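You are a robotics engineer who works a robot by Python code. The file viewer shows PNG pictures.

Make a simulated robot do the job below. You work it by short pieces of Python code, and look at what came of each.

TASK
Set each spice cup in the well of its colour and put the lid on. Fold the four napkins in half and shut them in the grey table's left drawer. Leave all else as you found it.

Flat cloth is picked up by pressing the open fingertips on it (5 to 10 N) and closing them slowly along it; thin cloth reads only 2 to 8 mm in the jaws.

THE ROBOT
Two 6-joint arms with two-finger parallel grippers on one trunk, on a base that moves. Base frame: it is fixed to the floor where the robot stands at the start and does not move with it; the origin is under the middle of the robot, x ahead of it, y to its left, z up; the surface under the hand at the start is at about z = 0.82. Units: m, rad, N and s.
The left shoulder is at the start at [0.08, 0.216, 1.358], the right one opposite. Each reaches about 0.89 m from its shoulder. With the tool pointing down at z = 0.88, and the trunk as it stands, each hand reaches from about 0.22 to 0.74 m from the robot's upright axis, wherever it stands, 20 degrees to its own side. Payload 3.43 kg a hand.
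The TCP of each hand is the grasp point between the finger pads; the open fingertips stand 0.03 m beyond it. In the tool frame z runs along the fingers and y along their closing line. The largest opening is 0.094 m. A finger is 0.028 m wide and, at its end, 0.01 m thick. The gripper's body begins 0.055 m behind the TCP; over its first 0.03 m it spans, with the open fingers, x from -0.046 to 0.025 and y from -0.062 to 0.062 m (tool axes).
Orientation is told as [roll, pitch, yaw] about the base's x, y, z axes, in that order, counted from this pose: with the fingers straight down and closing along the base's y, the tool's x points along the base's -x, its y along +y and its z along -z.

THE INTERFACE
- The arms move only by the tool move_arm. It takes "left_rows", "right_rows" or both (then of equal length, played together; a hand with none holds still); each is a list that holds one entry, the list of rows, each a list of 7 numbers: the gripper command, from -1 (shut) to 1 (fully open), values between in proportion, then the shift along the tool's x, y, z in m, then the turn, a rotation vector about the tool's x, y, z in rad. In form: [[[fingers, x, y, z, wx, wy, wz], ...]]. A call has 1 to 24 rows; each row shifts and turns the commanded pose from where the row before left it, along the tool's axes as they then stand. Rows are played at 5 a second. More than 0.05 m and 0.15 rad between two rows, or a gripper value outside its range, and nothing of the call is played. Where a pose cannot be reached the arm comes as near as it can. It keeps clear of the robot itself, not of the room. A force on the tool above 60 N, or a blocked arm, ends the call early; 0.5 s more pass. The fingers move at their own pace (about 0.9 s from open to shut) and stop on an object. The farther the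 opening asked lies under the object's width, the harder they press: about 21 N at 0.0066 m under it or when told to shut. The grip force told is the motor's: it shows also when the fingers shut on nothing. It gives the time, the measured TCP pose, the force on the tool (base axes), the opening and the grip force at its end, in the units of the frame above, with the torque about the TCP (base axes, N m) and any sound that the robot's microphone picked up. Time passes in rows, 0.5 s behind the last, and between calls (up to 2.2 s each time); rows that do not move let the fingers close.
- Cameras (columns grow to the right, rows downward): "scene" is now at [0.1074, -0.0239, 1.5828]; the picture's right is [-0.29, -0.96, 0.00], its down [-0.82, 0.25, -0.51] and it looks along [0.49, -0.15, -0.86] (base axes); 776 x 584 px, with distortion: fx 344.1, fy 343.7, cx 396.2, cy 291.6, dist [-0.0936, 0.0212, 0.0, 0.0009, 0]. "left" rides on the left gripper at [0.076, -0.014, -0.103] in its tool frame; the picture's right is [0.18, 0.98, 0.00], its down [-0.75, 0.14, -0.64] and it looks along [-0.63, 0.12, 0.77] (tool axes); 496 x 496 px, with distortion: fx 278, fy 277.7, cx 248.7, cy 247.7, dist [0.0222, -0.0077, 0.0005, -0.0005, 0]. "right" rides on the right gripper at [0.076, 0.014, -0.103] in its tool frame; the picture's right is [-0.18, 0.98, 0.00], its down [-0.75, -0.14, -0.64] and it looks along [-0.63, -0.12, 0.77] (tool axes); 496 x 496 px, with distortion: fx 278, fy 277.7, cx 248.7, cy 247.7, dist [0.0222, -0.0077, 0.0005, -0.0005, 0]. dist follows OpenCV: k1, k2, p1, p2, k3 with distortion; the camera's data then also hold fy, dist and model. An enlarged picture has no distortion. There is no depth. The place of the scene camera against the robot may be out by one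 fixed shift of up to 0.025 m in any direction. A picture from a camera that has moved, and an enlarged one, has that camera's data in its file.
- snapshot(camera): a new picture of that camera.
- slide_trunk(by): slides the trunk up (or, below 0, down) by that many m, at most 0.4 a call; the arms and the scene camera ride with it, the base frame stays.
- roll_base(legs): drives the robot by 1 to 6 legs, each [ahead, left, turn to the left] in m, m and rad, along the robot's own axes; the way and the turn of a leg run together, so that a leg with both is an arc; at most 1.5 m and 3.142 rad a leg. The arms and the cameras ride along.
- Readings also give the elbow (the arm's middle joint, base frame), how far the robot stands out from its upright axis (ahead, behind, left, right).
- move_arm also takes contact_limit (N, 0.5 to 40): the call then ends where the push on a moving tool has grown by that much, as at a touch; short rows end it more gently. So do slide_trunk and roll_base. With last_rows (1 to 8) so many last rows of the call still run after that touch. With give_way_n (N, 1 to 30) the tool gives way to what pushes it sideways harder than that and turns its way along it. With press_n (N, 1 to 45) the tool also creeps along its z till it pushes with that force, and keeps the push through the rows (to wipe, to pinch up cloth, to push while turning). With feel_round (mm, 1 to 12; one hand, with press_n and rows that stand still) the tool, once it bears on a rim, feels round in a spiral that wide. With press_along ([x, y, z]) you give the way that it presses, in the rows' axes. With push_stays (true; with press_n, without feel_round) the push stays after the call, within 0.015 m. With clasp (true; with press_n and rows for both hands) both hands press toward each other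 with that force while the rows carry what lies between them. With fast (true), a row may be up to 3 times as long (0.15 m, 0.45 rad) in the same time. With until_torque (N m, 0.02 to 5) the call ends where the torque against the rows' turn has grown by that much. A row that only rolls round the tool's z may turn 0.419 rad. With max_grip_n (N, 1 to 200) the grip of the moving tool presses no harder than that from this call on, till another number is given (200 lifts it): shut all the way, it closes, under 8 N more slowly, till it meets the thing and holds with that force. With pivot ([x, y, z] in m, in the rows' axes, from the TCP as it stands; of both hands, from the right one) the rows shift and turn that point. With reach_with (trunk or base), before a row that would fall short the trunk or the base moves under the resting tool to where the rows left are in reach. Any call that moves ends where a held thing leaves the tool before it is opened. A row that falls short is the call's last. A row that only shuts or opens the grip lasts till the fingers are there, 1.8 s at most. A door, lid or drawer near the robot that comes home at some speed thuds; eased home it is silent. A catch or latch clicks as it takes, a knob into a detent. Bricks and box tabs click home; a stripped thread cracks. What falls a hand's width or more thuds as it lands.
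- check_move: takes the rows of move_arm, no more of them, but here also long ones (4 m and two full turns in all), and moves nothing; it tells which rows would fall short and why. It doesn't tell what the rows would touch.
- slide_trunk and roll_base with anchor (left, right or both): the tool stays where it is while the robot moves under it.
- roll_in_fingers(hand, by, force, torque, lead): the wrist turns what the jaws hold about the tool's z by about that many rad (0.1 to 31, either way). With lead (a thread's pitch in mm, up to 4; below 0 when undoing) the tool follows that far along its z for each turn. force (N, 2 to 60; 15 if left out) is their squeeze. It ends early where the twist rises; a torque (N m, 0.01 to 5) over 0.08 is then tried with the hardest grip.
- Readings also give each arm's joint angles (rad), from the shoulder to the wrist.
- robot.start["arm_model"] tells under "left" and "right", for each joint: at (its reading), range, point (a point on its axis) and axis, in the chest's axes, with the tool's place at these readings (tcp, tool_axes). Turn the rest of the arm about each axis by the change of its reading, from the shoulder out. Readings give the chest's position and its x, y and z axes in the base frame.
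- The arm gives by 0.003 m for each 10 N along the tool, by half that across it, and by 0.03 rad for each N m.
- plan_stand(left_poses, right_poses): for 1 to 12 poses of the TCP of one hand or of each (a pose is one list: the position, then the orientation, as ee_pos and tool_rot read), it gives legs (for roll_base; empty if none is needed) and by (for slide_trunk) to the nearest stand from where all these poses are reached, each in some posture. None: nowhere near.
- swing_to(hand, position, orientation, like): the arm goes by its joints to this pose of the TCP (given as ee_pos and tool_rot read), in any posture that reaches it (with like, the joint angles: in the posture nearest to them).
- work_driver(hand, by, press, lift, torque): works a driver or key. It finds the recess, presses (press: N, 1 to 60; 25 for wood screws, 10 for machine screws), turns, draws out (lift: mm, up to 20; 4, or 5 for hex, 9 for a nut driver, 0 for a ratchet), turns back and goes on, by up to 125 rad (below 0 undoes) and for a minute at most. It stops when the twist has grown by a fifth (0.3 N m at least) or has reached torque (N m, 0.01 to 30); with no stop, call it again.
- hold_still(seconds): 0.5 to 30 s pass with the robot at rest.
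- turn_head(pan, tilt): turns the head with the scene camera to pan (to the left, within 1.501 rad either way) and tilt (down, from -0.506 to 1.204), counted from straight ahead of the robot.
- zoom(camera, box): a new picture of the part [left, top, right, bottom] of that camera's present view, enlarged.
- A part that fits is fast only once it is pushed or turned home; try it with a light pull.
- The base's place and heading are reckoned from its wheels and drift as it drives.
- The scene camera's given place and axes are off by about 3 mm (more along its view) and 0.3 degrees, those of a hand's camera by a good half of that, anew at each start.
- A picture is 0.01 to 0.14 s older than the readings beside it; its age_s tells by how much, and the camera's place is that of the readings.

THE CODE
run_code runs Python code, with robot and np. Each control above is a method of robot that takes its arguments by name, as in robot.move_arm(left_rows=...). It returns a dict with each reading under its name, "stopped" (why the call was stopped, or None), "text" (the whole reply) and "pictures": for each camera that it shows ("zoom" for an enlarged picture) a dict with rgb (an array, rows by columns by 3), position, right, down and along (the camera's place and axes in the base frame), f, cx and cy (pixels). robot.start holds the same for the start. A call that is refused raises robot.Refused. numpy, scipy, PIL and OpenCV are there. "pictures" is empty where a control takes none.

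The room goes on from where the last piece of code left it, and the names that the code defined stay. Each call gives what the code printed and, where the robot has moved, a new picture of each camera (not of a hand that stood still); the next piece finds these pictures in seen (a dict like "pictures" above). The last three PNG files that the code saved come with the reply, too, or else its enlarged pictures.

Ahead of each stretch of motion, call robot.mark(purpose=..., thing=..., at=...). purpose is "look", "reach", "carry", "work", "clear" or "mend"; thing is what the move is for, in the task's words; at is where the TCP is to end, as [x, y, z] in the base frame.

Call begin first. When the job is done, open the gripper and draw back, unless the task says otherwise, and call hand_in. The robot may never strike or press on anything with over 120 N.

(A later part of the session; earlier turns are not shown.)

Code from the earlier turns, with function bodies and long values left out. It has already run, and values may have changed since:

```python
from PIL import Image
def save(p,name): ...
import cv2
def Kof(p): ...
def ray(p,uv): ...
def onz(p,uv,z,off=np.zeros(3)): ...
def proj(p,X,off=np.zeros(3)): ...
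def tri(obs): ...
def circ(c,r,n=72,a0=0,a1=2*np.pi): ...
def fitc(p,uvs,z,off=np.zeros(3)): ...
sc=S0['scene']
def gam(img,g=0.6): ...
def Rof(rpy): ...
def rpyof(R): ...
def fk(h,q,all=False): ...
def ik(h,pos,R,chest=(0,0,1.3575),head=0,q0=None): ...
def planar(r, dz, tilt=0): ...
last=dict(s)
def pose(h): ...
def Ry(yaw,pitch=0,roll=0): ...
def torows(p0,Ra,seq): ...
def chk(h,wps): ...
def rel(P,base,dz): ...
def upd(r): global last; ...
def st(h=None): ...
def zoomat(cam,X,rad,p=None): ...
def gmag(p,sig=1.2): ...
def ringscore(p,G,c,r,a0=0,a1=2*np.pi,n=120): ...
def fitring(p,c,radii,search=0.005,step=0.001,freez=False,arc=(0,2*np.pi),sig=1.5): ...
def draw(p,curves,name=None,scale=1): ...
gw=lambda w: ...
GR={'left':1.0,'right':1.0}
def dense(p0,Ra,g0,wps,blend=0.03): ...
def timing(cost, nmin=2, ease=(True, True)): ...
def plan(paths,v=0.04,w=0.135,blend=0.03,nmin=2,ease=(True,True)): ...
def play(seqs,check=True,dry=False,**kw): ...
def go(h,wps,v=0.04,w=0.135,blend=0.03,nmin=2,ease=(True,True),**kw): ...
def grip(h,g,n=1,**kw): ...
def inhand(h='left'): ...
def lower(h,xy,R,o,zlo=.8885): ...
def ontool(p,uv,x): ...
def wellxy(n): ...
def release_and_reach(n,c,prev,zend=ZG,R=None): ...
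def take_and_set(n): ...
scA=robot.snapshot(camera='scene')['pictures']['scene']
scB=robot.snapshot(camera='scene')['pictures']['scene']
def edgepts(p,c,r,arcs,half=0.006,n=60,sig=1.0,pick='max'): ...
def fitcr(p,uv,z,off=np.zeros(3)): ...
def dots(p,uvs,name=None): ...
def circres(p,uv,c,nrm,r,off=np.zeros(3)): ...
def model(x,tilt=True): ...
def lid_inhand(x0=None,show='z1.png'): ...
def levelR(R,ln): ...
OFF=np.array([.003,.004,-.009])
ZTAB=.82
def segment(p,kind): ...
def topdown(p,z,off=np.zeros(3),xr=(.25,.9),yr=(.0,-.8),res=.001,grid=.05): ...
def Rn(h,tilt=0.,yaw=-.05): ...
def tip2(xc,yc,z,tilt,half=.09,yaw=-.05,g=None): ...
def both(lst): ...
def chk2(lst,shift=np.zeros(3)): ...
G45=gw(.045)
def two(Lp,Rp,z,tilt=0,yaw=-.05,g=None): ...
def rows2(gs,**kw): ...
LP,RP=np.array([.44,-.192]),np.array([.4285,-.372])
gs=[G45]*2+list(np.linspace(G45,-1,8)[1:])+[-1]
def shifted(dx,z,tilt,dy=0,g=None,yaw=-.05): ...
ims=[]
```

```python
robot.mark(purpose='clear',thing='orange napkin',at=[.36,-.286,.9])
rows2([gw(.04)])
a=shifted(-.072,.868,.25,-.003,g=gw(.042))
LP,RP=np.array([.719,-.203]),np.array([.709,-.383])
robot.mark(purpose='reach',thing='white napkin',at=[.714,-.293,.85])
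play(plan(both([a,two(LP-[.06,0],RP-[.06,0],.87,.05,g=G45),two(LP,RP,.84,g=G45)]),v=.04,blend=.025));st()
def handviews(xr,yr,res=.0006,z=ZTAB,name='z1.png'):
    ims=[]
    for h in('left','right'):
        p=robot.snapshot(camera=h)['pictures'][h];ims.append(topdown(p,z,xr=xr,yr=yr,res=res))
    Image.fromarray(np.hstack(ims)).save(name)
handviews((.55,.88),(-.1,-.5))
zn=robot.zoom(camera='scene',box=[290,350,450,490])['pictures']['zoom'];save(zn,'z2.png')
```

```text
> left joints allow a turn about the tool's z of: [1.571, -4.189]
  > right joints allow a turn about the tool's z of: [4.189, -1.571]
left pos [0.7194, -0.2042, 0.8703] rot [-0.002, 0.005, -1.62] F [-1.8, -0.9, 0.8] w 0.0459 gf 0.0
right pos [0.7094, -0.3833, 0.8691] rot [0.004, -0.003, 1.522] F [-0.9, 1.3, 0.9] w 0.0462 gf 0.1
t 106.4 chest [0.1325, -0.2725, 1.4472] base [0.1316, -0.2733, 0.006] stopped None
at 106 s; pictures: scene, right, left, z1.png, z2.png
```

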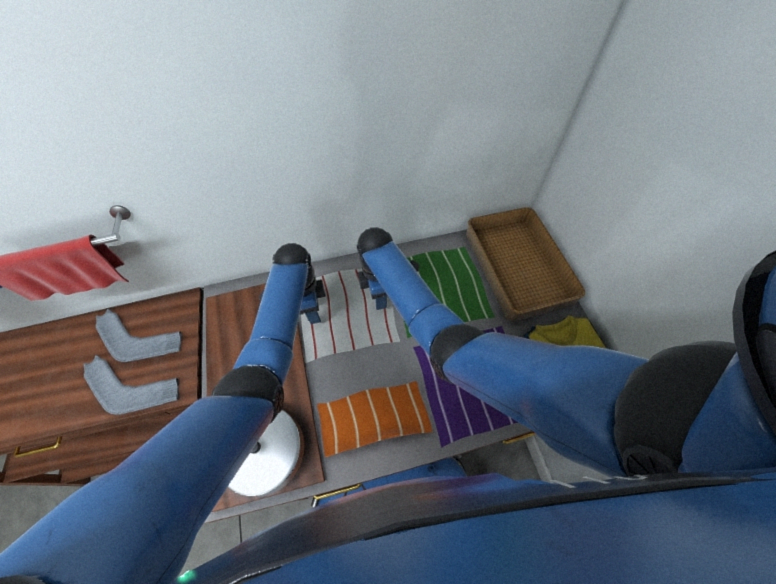

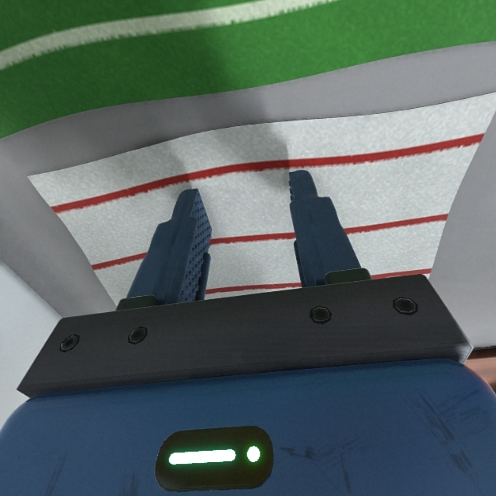

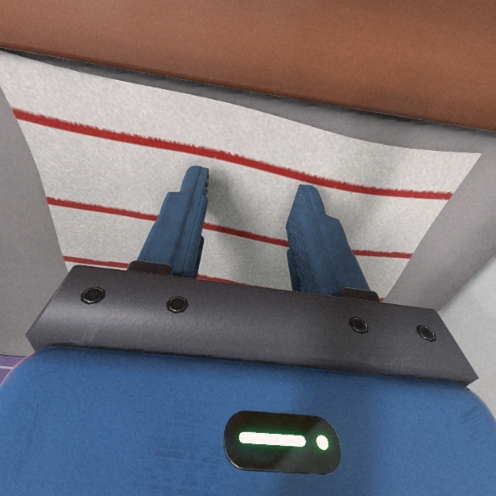

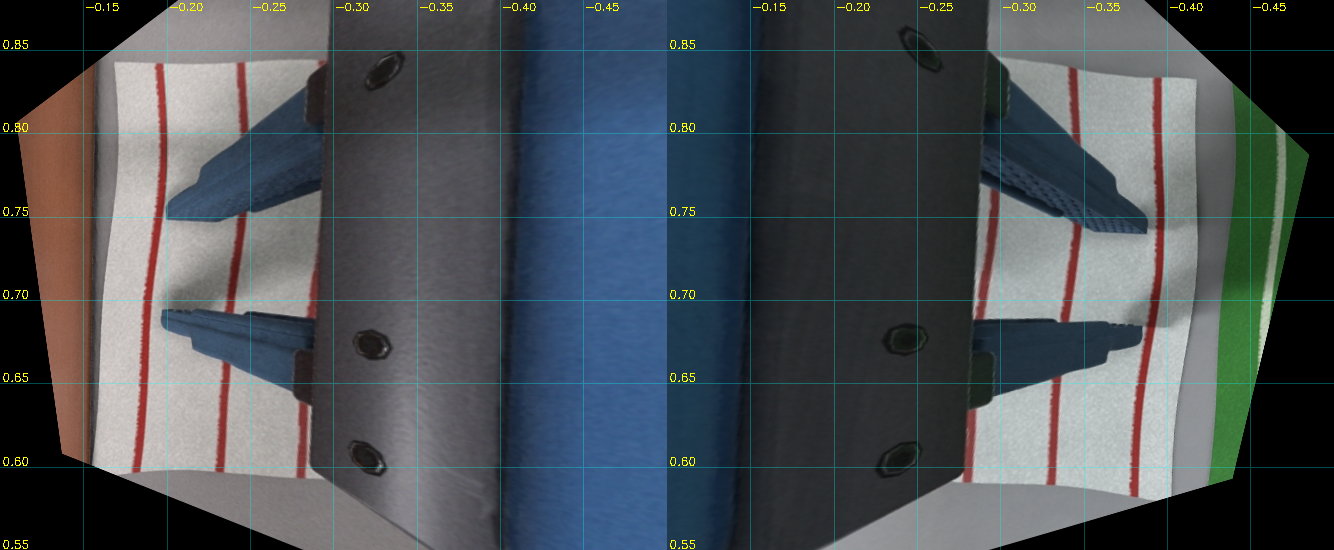

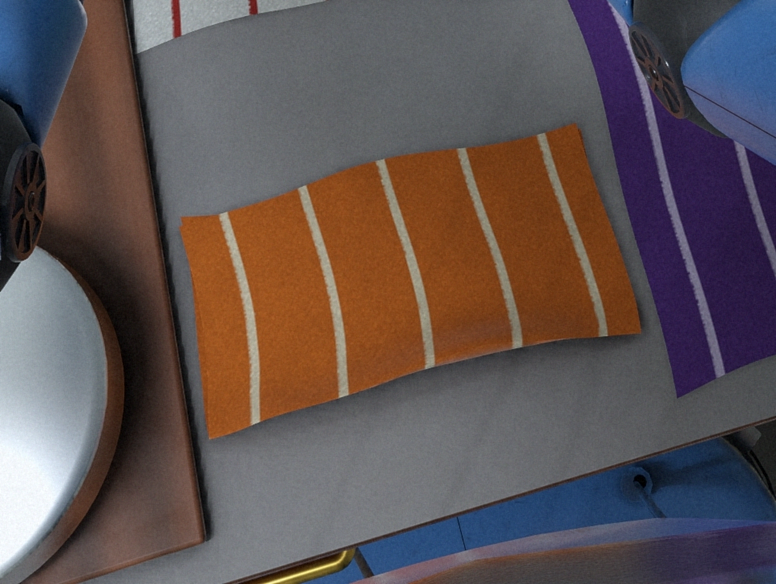

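```python
def pinch(n,g0=G45,z=.8215,f=7):
    robot.mark(purpose='reach',thing=n+' napkin',at=[*((LP+RP)/2),.851])
    play(plan(both([two(LP,RP,z,g=g0)]),v=.02))
    gs=[g0]*3+list(np.linspace(g0,-1,7)[1:])+[-1]
    rows2([float(g) for g in gs],press_n=f);st()
    ims=[robot.zoom(camera=h,box=[130,90,370,330])['pictures']['zoom']['rgb'] for h in('left','right')]
    Image.fromarray(np.hstack(ims)).save('z3.png')
    assert all(.0012<last[h+'_gripper_width']<.009 for h in('left','right'))
LP,RP=np.array([.72,-.203]),np.array([.709,-.383])
pinch('white')
robot.mark(purpose='work',thing='white napkin',at=[.54,-.293,.86])
play(plan(both([shifted(0,.88,.1),shifted(-.008,.94,.28),shifted(-.06,.922,.34),shifted(-.122,.868,.32),shifted(-.17,.831,.28)]),v=.025,blend=.03));st()
handviews((.42,.75),(-.1,-.5))
```

```text
> left joints allow a turn about the tool's z of: [1.571, -4.363]
  > right joints allow a turn about the tool's z of: [4.189, -1.571]
left pos [0.7191, -0.2032, 0.8517] rot [0.005, -0.002, -1.628] F [-1.6, -0.1, 5.9] w 0.0 gf 9.9
right pos [0.7087, -0.3825, 0.851] rot [-0.005, 0.004, 1.52] F [-0.9, -0.6, 6.2] w 0.002 gf 15.9
t 116.7 chest [0.1304, -0.2725, 1.4472] base [0.1316, -0.2733, 0.006] stopped None
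Traceback (most recent call last):
  File "code47", line 10, in <module>
    pinch('white')
    ~~~~~^^^^^^^^^
  File "code47", line 8, in pinch
    assert all(.0012<last[h+'_gripper_width']<.009 for h in('left','right'))
           ~~~^^^^^^^^^^^^^^^^^^^^^^^^^^^^^^^^^^^^^^^^^^^^^^^^^^^^^^^^^^^^^^
AssertionError
at 117 s; pictures: scene, right, left, z3.png
```

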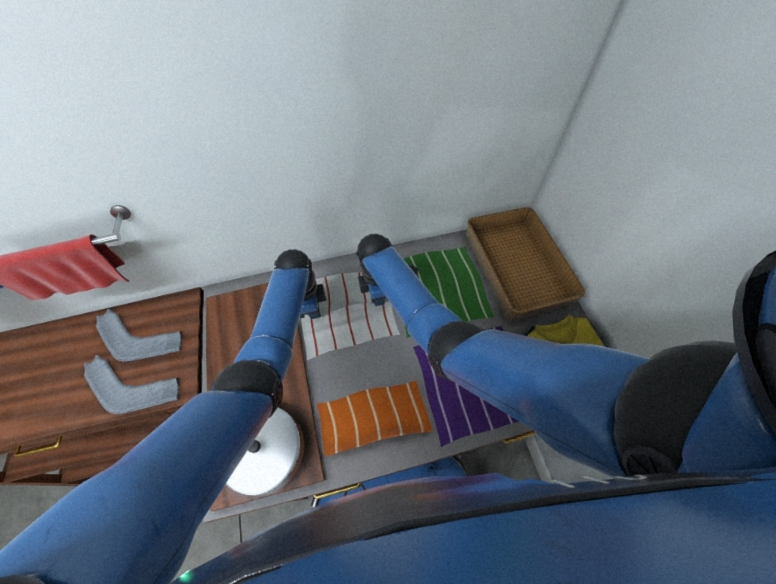

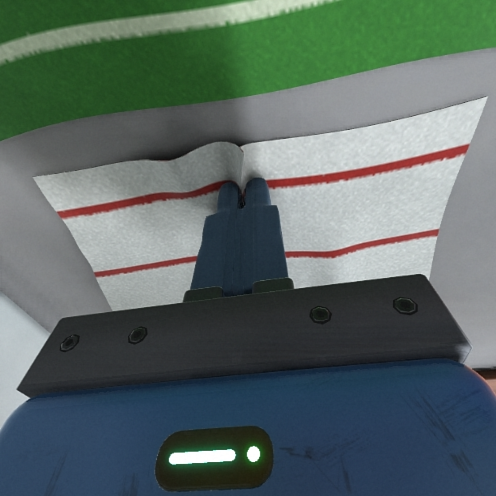

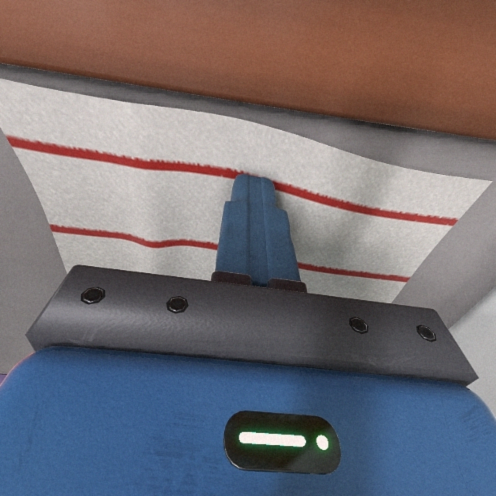

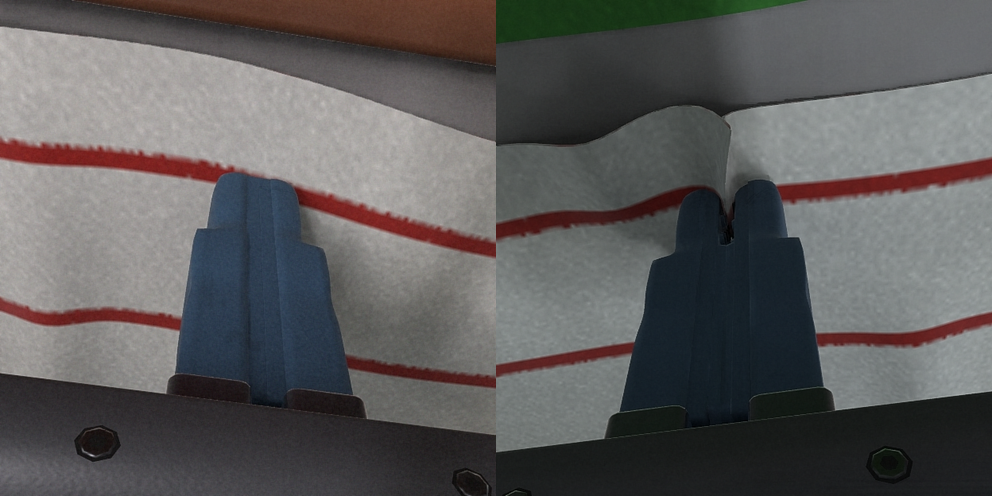

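```python
robot.mark(purpose='mend',thing='white napkin',at=[.72,-.203,.851])
r=upd(robot.move_arm(left_rows=[[[-1,0,0,-.007,0,0,0],[G45,0,0,0,0,0,0]]]));GR['left']=G45
st()
handviews((.55,.88),(-.1,-.5))
```

```text
left pos [0.7191, -0.2033, 0.855] rot [0.003, -0.002, -1.628] F [-1.6, -1.0, 0.1] w 0.0452 gf 0.1
right pos [0.7088, -0.3825, 0.851] rot [-0.004, 0.004, 1.52] F [-2.3, -0.7, 8.2] w 0.002 gf 15.9
t 118.4 chest [0.1313, -0.2725, 1.4472] base [0.1316, -0.2733, 0.006] stopped None
at 118 s; pictures: scene, left, z1.png
```

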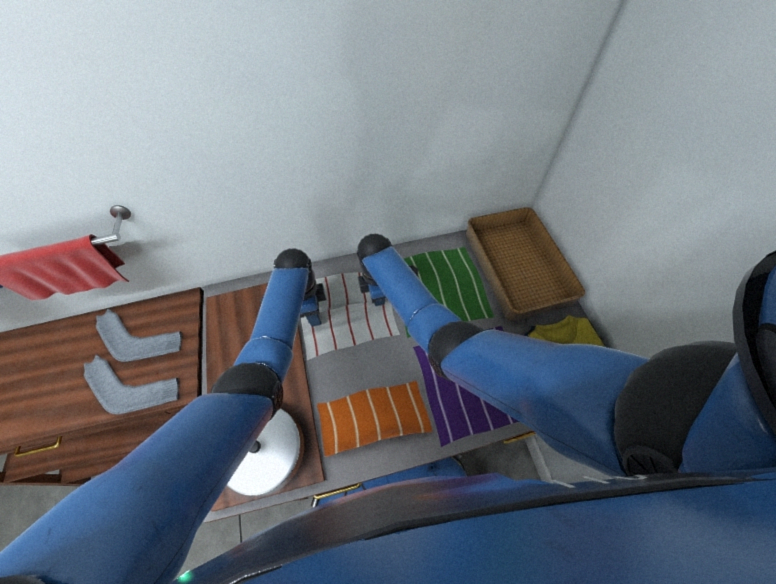

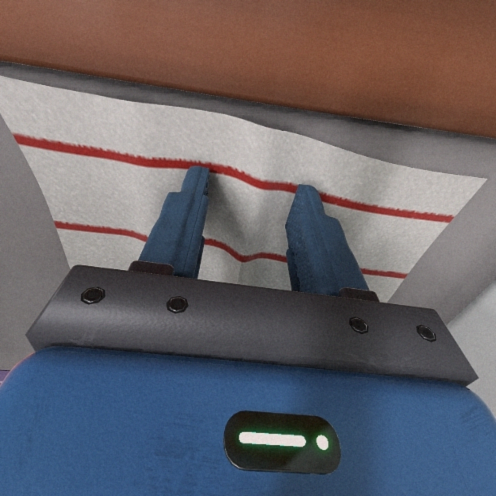

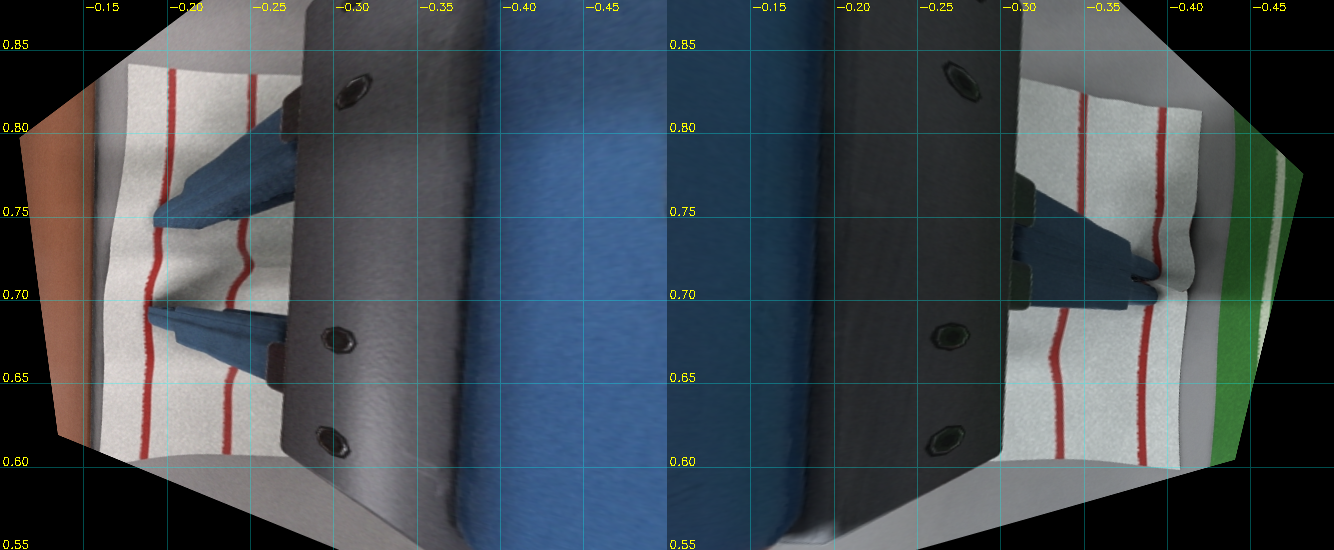

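```python
robot.mark(purpose='mend',thing='white napkin',at=[.721,-.203,.851])
P,R=pose('left');d=R.T@np.array([.002,0,-.0045])
gs=[G45]*4+list(np.linspace(G45,-1,9)[1:])+[-1]
rows=[[G45,*map(float,d),0,0,0]]+[[float(g),0,0,0,0,0,0] for g in gs]
r=upd(robot.move_arm(left_rows=[rows],press_n=9));GR['left']=-1;st()
ims=[robot.zoom(camera=h,box=[130,90,370,330])['pictures']['zoom']['rgb'] for h in('left','right')]
Image.fromarray(np.hstack(ims)).save('z3.png')
```

```text
left pos [0.7223, -0.2043, 0.8517] rot [0.007, 0.002, -1.627] F [-1.2, -0.1, 9.5] w 0.0044 gf 3.0
right pos [0.7085, -0.3826, 0.851] rot [-0.002, 0.0, 1.52] F [-2.7, 1.5, 7.5] w 0.002 gf 15.8
t 126.9 chest [0.13, -0.2724, 1.4472] base [0.1316, -0.2733, 0.006] stopped None
at 127 s; pictures: scene, left, z3.png
```

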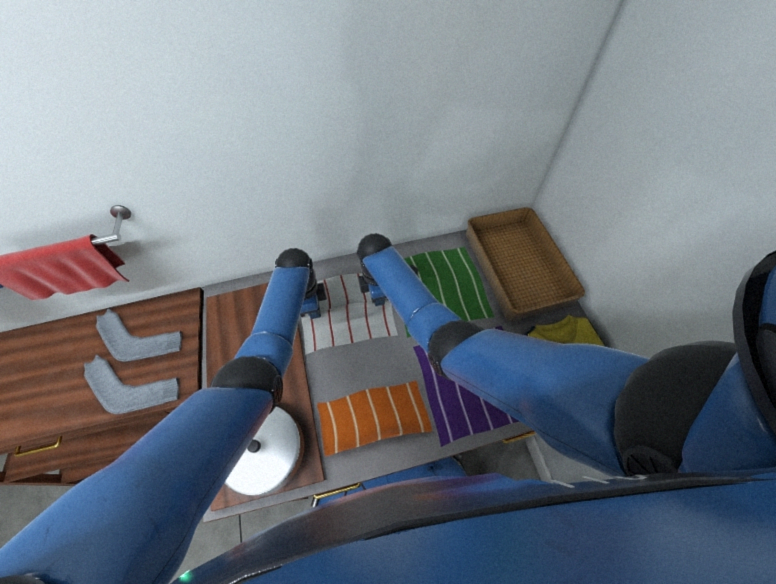

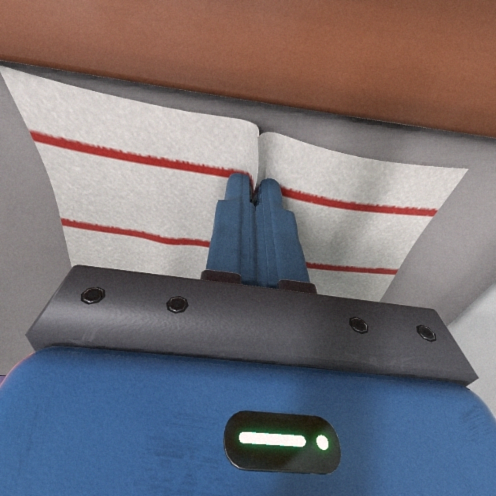

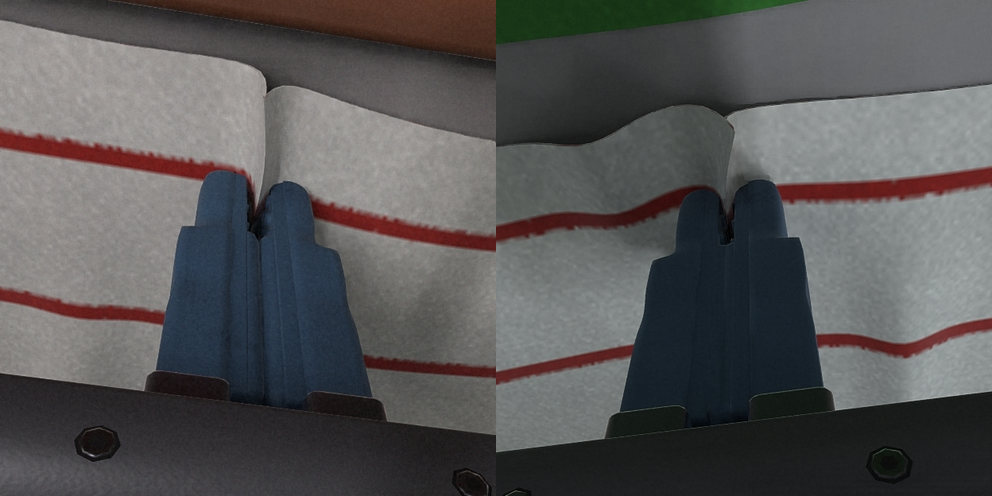

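```python
robot.mark(purpose='work',thing='white napkin',at=[.54,-.293,.86])
rw=[[-1,0,0,-.002,0,0,0],[-1,0,0,-.003,0,0,0]]
upd(robot.move_arm(left_rows=[rw],right_rows=[rw]));st()
assert all(.0012<last[h+'_gripper_width']<.009 and last[h+'_grasp_force']>10 for h in('left','right'))
LP,RP=pose('left')[0][:2],pose('right')[0][:2]
play(plan(both([shifted(0,.88,.1),shifted(-.008,.94,.28),shifted(-.06,.922,.34),shifted(-.122,.868,.32),shifted(-.17,.831,.28)]),v=.025,blend=.03));st()
handviews((.42,.75),(-.1,-.5))
```

```text
left pos [0.7213, -0.2037, 0.8528] rot [0.005, 0.002, -1.627] F [-0.8, -0.4, -0.5] w 0.002 gf 21.3
right pos [0.7092, -0.3828, 0.8528] rot [0.0, 0.0, 1.52] F [-0.8, 1.8, 0.5] w 0.002 gf 15.7
t 128.9 chest [0.1327, -0.2726, 1.4471] base [0.1316, -0.2733, 0.006] stopped None
  > left joints allow a turn about the tool's z of: [1.745, -4.014]
  > right joints allow a turn about the tool's z of: [4.014, -1.745]
left pos [0.5432, -0.2032, 0.8601] rot [0.277, -0.005, -1.62] F [-0.7, -2.1, 0.5] w 0.002 gf 21.4
right pos [0.5302, -0.3825, 0.8593] rot [-0.284, -0.002, 1.52] F [-1.1, 1.7, 1.8] w 0.002 gf 16.0
t 132.2 chest [0.1323, -0.2727, 1.4472] base [0.1316, -0.2733, 0.006] stopped None
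at 132 s; pictures: scene, right, left, z1.png
```

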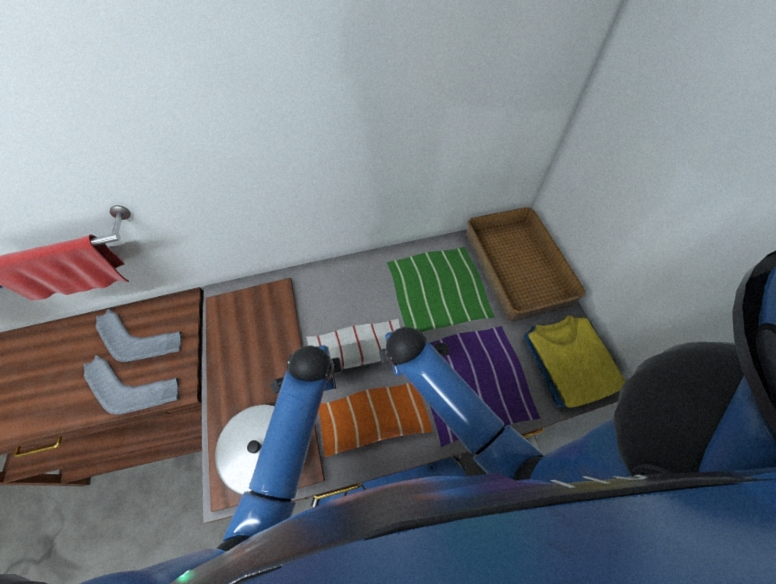

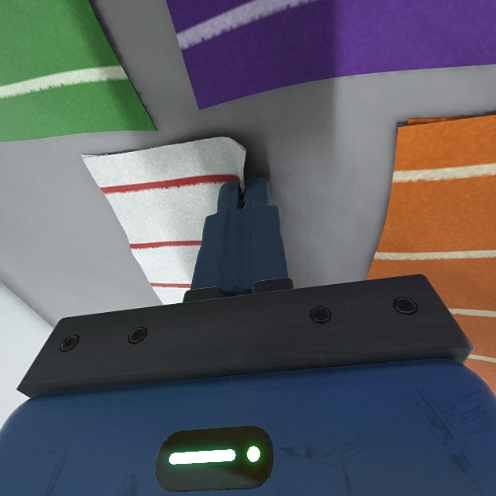

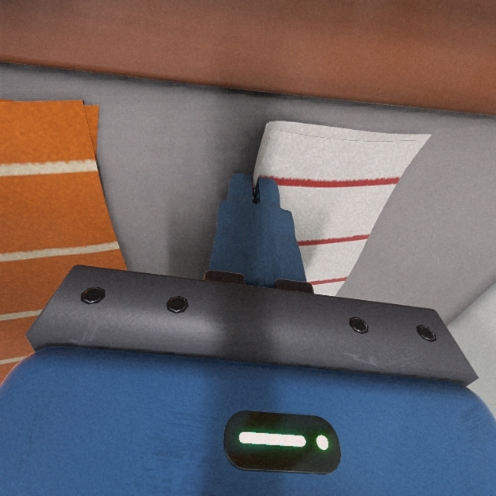

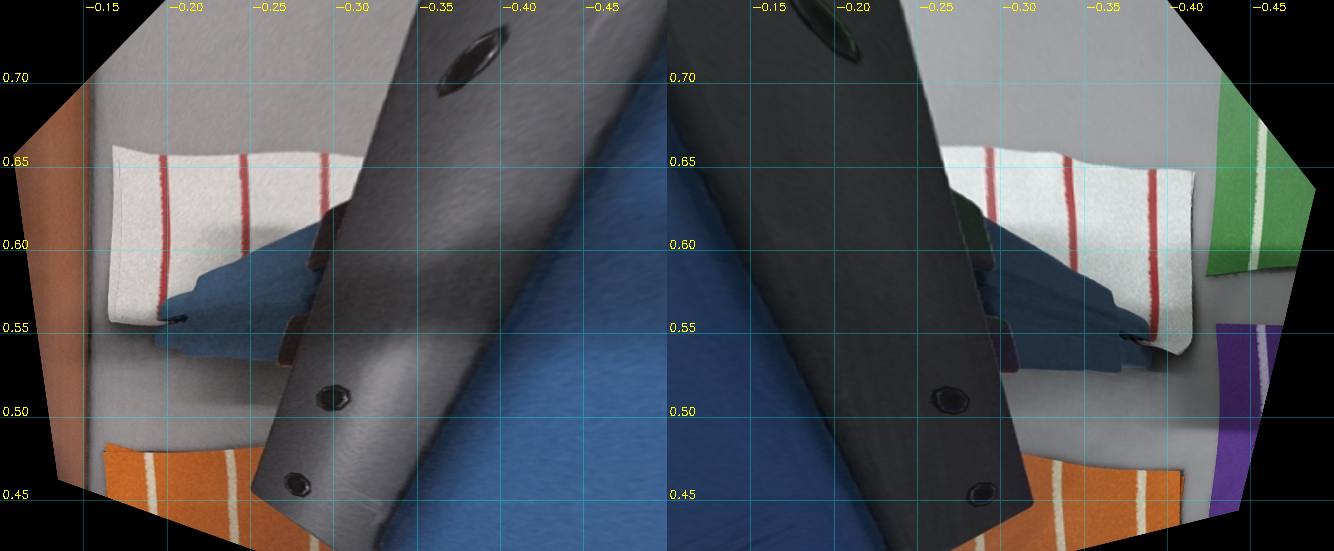

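```python
scC=robot.snapshot(camera='scene')['pictures']['scene']
def vline(obs):
    A=[];b=[]
    for p,uv in obs:
        d=ray(p,uv)[0];o_=np.array(p['position'])+OFF;n_=np.array([-d[1],d[0]]);n_/=np.linalg.norm(n_);A.append(n_);b.append(n_@o_[:2])
    return np.linalg.lstsq(np.array(A),np.array(b),rcond=None)[0]
print('room corner',vline([(sc,(634,57)),(scB,(586,80))]))
print('table right edge',onz(sc,[(703,306),(650,222)],.82,OFF),onz(scA,[(672,340)],.82,OFF))
print('left handle',tri([(sc,(409,402),OFF),(scA,(376,438),OFF)]),tri([(sc,(452,390),OFF),(scA,(419,427),OFF)]),tri([(sc,(409,402),OFF),(scB,(313,499),OFF)]),tri([(sc,(452,390),OFF),(scB,(358,488),OFF)]))
zq=robot.zoom(camera='scene',box=[420,380,660,500])['pictures']['zoom'];Image.fromarray(gam(zq['rgb'])).save('z1.png')
Image.fromarray(gam(cv2.resize(scB['rgb'][400:500,420:640],None,fx=4,fy=4,interpolation=cv2.INTER_CUBIC))).save('z2.png')
print('wall foot',onz(scC,[(528,440),(548,476)],0,OFF))
print(last['stands out'])
```

```text
room corner [ 0.8643 -0.9249]
table right edge [[ 0.2586 -0.9198  0.82  ]
 [ 0.5508 -0.974   0.82  ]] [[ 0.2614 -0.9211  0.82  ]]
left handle (array([ 0.2827, -0.1038,  0.7536]), [np.float64(0.0008630351586063949), np.float64(0.0008630351586063345)]) (array([ 0.2766, -0.2098,  0.7605]), [np.float64(0.00028112202980637934), np.float64(0.000281122029806284)]) (array([ 0.2821, -0.1055,  0.7474]), [np.float64(0.001335261238952331), np.float64(0.0013352612389523183)]) (array([ 0.2757, -0.2107,  0.7591]), [np.float64(0.0015644663996931918), np.float64(0.0015644663996931196)])
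wall foot [[ 0.2602 -0.9288  0.    ]
 [ 0.094  -0.9453  0.    ]]
[0.44, 0.38, 0.38, 0.38]
at 132 s; pictures: z1.png, z2.png
```

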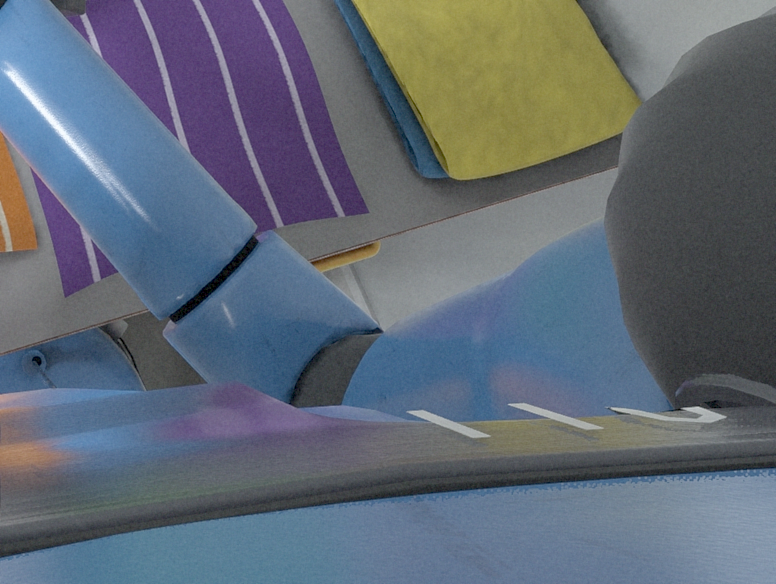

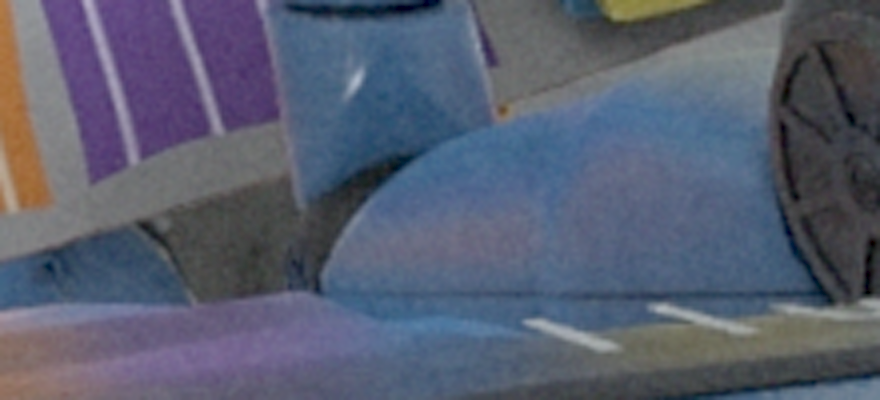

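```python
robot.mark(purpose='clear',thing='white napkin',at=[.54,-.293,.9])
SH=np.array([-.012,-.212,0])
PL,PR=np.array([.43,-.462]),np.array([.418,-.642])
GL,GRr=np.array([.712,-.472]),np.array([.70,-.652])
def foldlist(L,Rr,near):
    s_=lambda dx,z,t,dy=0:two(L+[dx,dy],Rr+[dx,dy],z,t)
    if near: return [s_(.005,.875,.08),s_(.03,.928,.25),s_(.072,.937,.32),s_(.04,.912,.32),s_(-.015,.868,.3),s_(-.063,.831,.25)]
    return [s_(0,.88,.1),s_(-.008,.94,.28),s_(-.06,.922,.34),s_(-.122,.868,.32),s_(-.17,.831,.28)]
print(chk2([two(PL,PR,.85),two(PL,PR,.818)]+foldlist(PL,PR,True)+[two(GL,GRr,.85),two(GL,GRr,.818)]+foldlist(GL,GRr,False),shift=SH)[:500])
rows2([gw(.04)])
a=shifted(-.174,.868,.28,g=gw(.042))
play(plan(both([a,two(PL-SH[:2],PR-SH[:2],.868,0,g=G45)]),v=.04,blend=.02))
robot.mark(purpose='reach',thing='purple napkin',at=[.424,-.552,.851])
upd(robot.roll_base(legs=[[float(SH[0]),float(SH[1]),0]]));st()
```

```text
every row is in reach
  > left joints allow a turn about the tool's z of: [2.094, -3.84]
  > right joints allow a turn about the tool's z of: [4.189, -1.745]
left pos [0.4308, -0.4541, 0.8985] rot [-0.002, 0.002, -1.621] F [-0.9, 0.4, 0.2] w 0.0428 gf 0.0
right pos [0.4188, -0.6333, 0.8979] rot [0.0, 0.0, 1.517] F [0.1, -0.7, 1.3] w 0.0432 gf 0.0
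t 137.1 chest [0.1212, -0.4766, 1.4472] base [0.1209, -0.4725, 0.002] stopped None
at 137 s; pictures: scene, right, left
```

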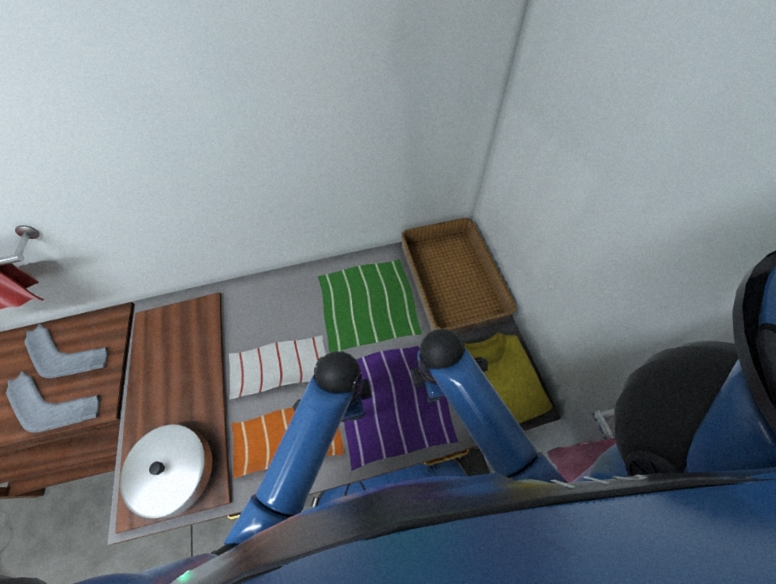

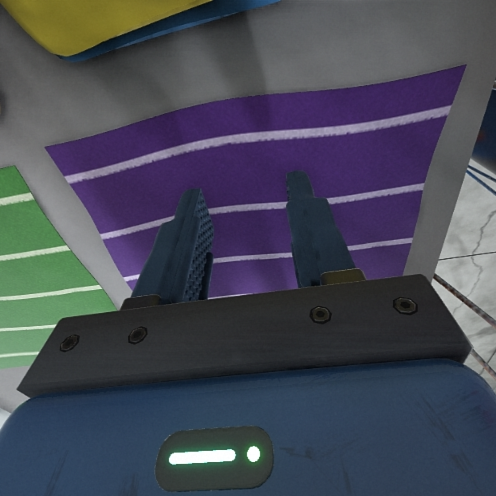

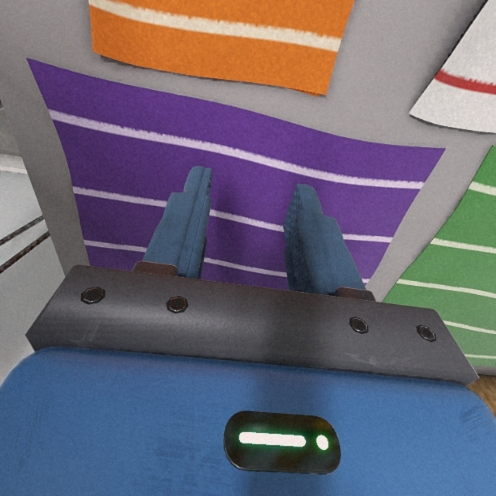

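```python
scD=robot.snapshot(camera='scene')['pictures']['scene']
zq=robot.zoom(camera='scene',box=[500,380,680,500])['pictures']['zoom'];Image.fromarray(gam(zq['rgb'])).save('z2.png')
for z in(0,.3,.6,.8,1.0): print(z,onz(scD,[(548,451),(596,413),(612,440),(575,477)],z,OFF).round(3).tolist())
handviews((.27,.6),(-.35,-.75))
Image.fromarray(topdown(robot.zoom(camera='scene',box=[200,230,500,490])['pictures']['zoom'],ZTAB,OFF,xr=(.25,.92),yr=(-.08,-.8),res=.0007)).save('z3.png')
```

```text
0 [[0.174, -1.197, 0.0], [0.25, -1.504, 0.0], [0.116, -1.51, 0.0], [0.037, -1.26, 0.0]]
0.3 [[0.185, -1.07, 0.3], [0.246, -1.323, 0.3], [0.137, -1.327, 0.3], [0.072, -1.123, 0.3]]
0.6 [[0.195, -0.944, 0.6], [0.243, -1.141, 0.6], [0.158, -1.144, 0.6], [0.107, -0.985, 0.6]]
0.8 [[0.202, -0.86, 0.8], [0.241, -1.02, 0.8], [0.172, -1.023, 0.8], [0.131, -0.893, 0.8]]
1.0 [[0.209, -0.776, 1.0], [0.239, -0.899, 1.0], [0.185, -0.901, 1.0], [0.154, -0.801, 1.0]]
at 137 s; pictures: z2.png, z1.png, z3.png
```

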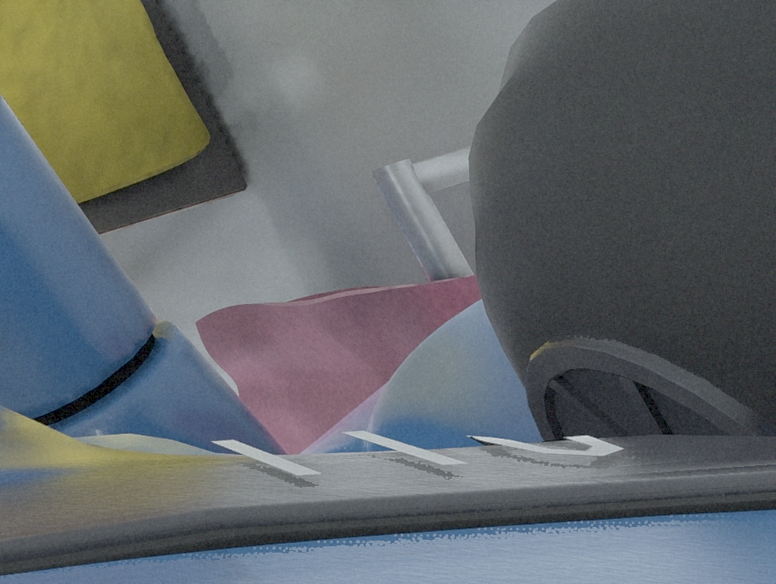

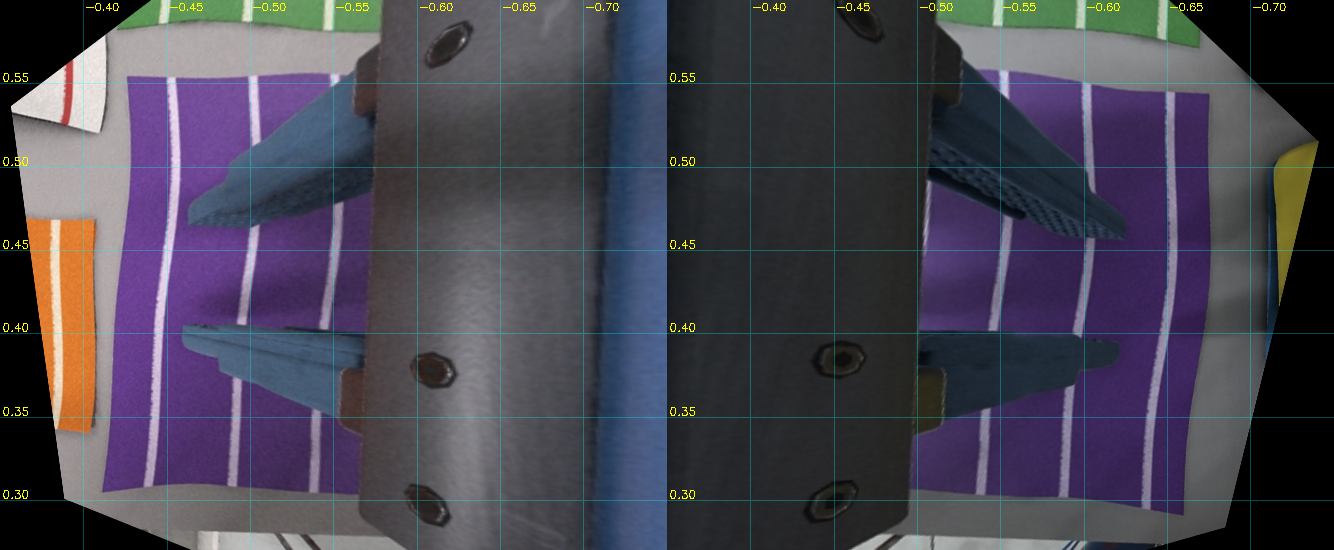

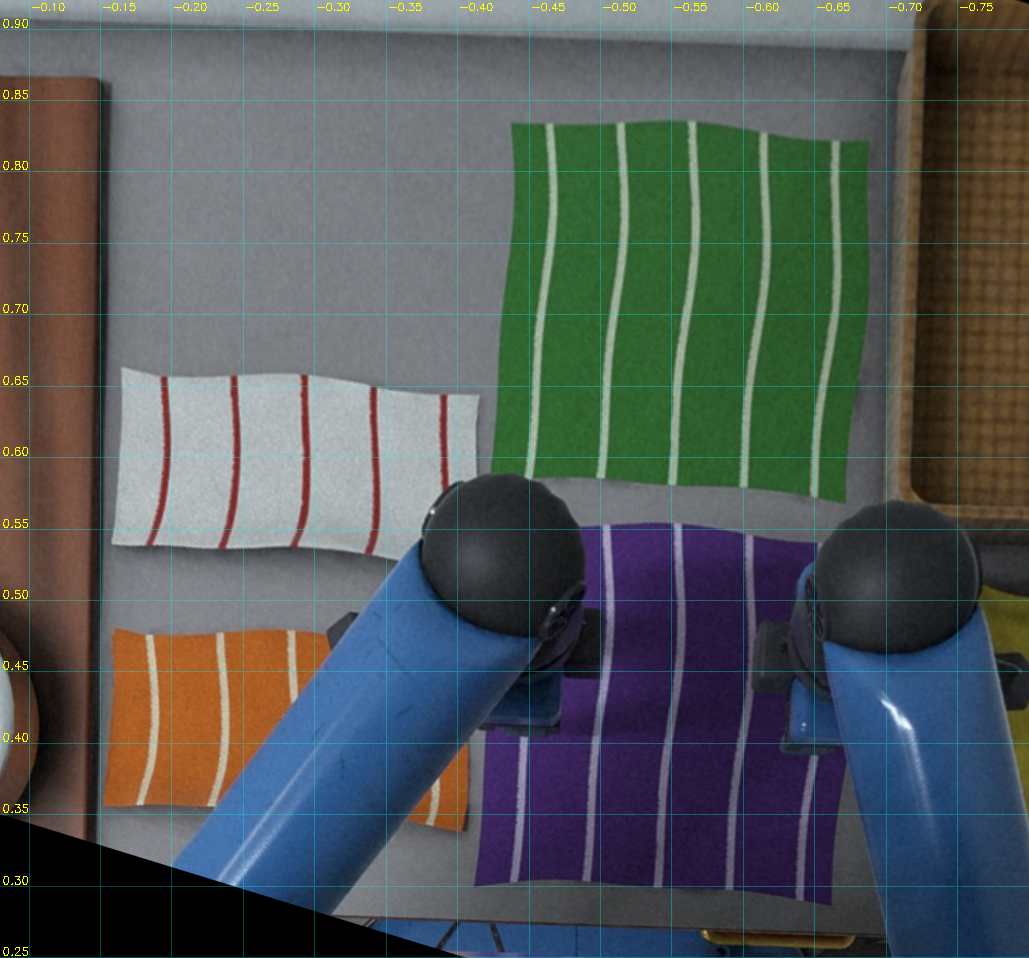

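```python
G50=gw(.05)
def pinch(n,g0=G50,z=.822,f=9,pre=()):
    robot.mark(purpose='reach',thing=n+' napkin',at=[*map(float,(LP+RP)/2),.851])
    play(plan(both(list(pre)+[two(LP,RP,z+.012,g=g0),two(LP,RP,z,g=g0)]),v=.03))
    gs=[g0]*4+list(np.linspace(g0,-1,8)[1:])
    rows2([float(g) for g in gs],press_n=f);st()
    ims=[robot.zoom(camera=h,box=[130,90,370,330])['pictures']['zoom']['rgb'] for h in('left','right')]
    Image.fromarray(np.hstack(ims)).save('z3.png')
LP,RP=np.array([.4315,-.457]),np.array([.4205,-.637])
pinch('purple')
```

```text
> left joints allow a turn about the tool's z of: [2.094, -3.84]
  > right joints allow a turn about the tool's z of: [4.189, -1.745]
left pos [0.4305, -0.456, 0.8516] rot [0.007, 0.002, -1.62] F [-1.2, 0.6, 10.8] w 0.002 gf 18.8
right pos [0.4198, -0.6348, 0.8511] rot [-0.004, 0.004, 1.52] F [-0.4, -0.2, 9.4] w 0.0037 gf 2.9
t 146.9 chest [0.1197, -0.4739, 1.4473] base [0.1209, -0.4723, 0.002] stopped None
at 147 s; pictures: scene, right, left, z3.png
```

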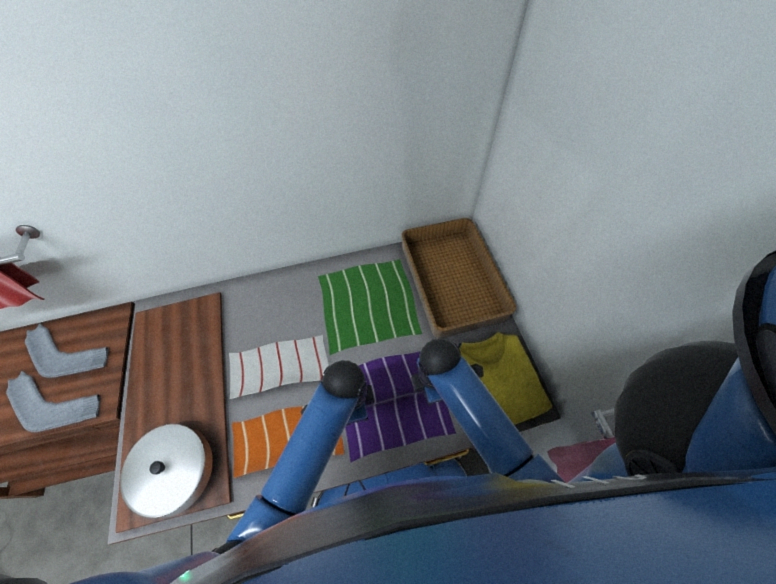

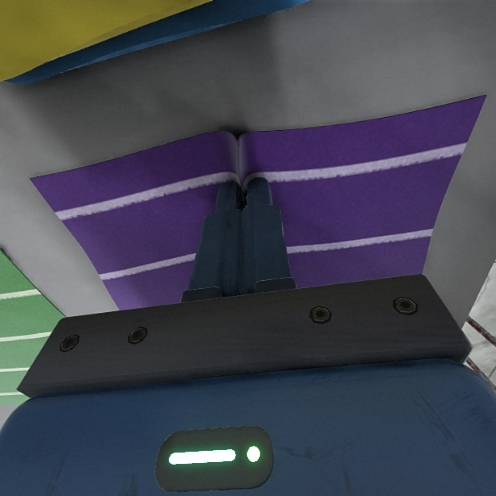

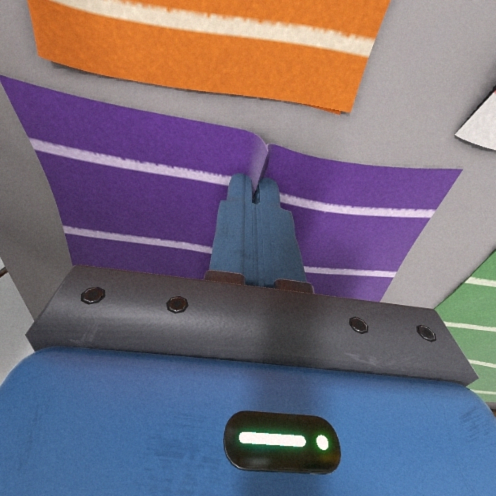

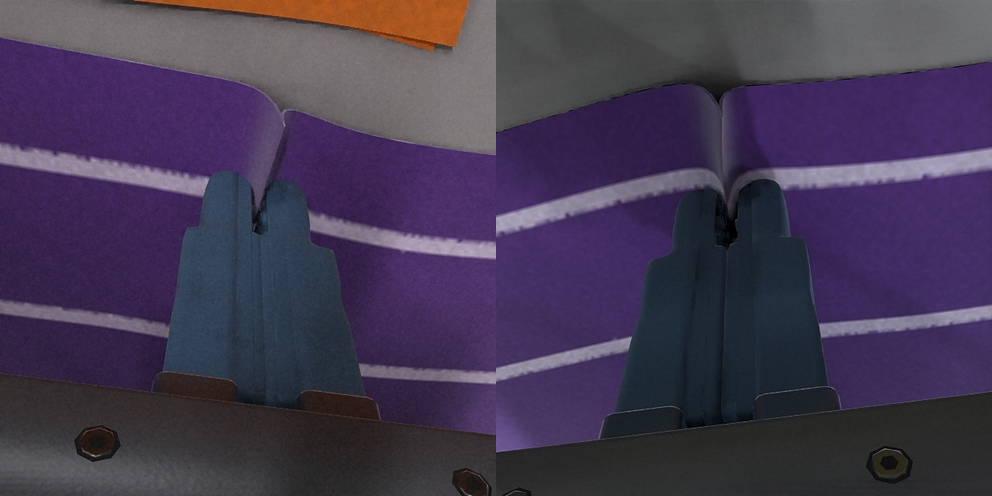

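```python
def ease_up():
    global LP,RP
    rw=[[-1,0,0,-.002,0,0,0],[-1,0,0,-.003,0,0,0]]
    upd(robot.move_arm(left_rows=[rw],right_rows=[rw]));st()
    assert all(.0012<last[h+'_gripper_width']<.012 and last[h+'_grasp_force']>10 for h in('left','right'))
    LP,RP=pose('left')[0][:2],pose('right')[0][:2]
robot.mark(purpose='work',thing='purple napkin',at=[.36,-.552,.86])
ease_up()
play(plan(both([shifted(.005,.875,.08,-.002),shifted(.03,.928,.25,-.005),shifted(.072,.937,.32,-.007),shifted(.04,.912,.32,-.007),shifted(-.015,.868,.3,-.007),shifted(-.063,.831,.25,-.006)]),v=.023,blend=.03));st()
handviews((.27,.6),(-.35,-.75))
```

```text
left pos [0.4308, -0.4555, 0.853] rot [0.005, 0.002, -1.621] F [-0.3, -0.5, 0.2] w 0.002 gf 18.6
right pos [0.4202, -0.635, 0.8533] rot [-0.002, 0.004, 1.52] F [-0.8, 0.9, 0.9] w 0.002 gf 21.0
t 147.8 chest [0.1211, -0.4743, 1.4471] base [0.1209, -0.4723, 0.002] stopped None
  > left joints allow a turn about the tool's z of: [2.443, -3.491]
  > right joints allow a turn about the tool's z of: [4.014, -1.92]
left pos [0.3612, -0.4611, 0.8604] rot [0.248, -0.002, -1.621] F [-1.3, -0.8, -0.8] w 0.002 gf 18.2
right pos [0.3498, -0.641, 0.86] rot [-0.246, -0.004, 1.52] F [0.6, -0.3, 0.7] w 0.002 gf 21.0
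t 151.6 chest [0.1213, -0.4743, 1.4472] base [0.1209, -0.4723, 0.002] stopped None
at 152 s; pictures: scene, right, left, z1.png
```

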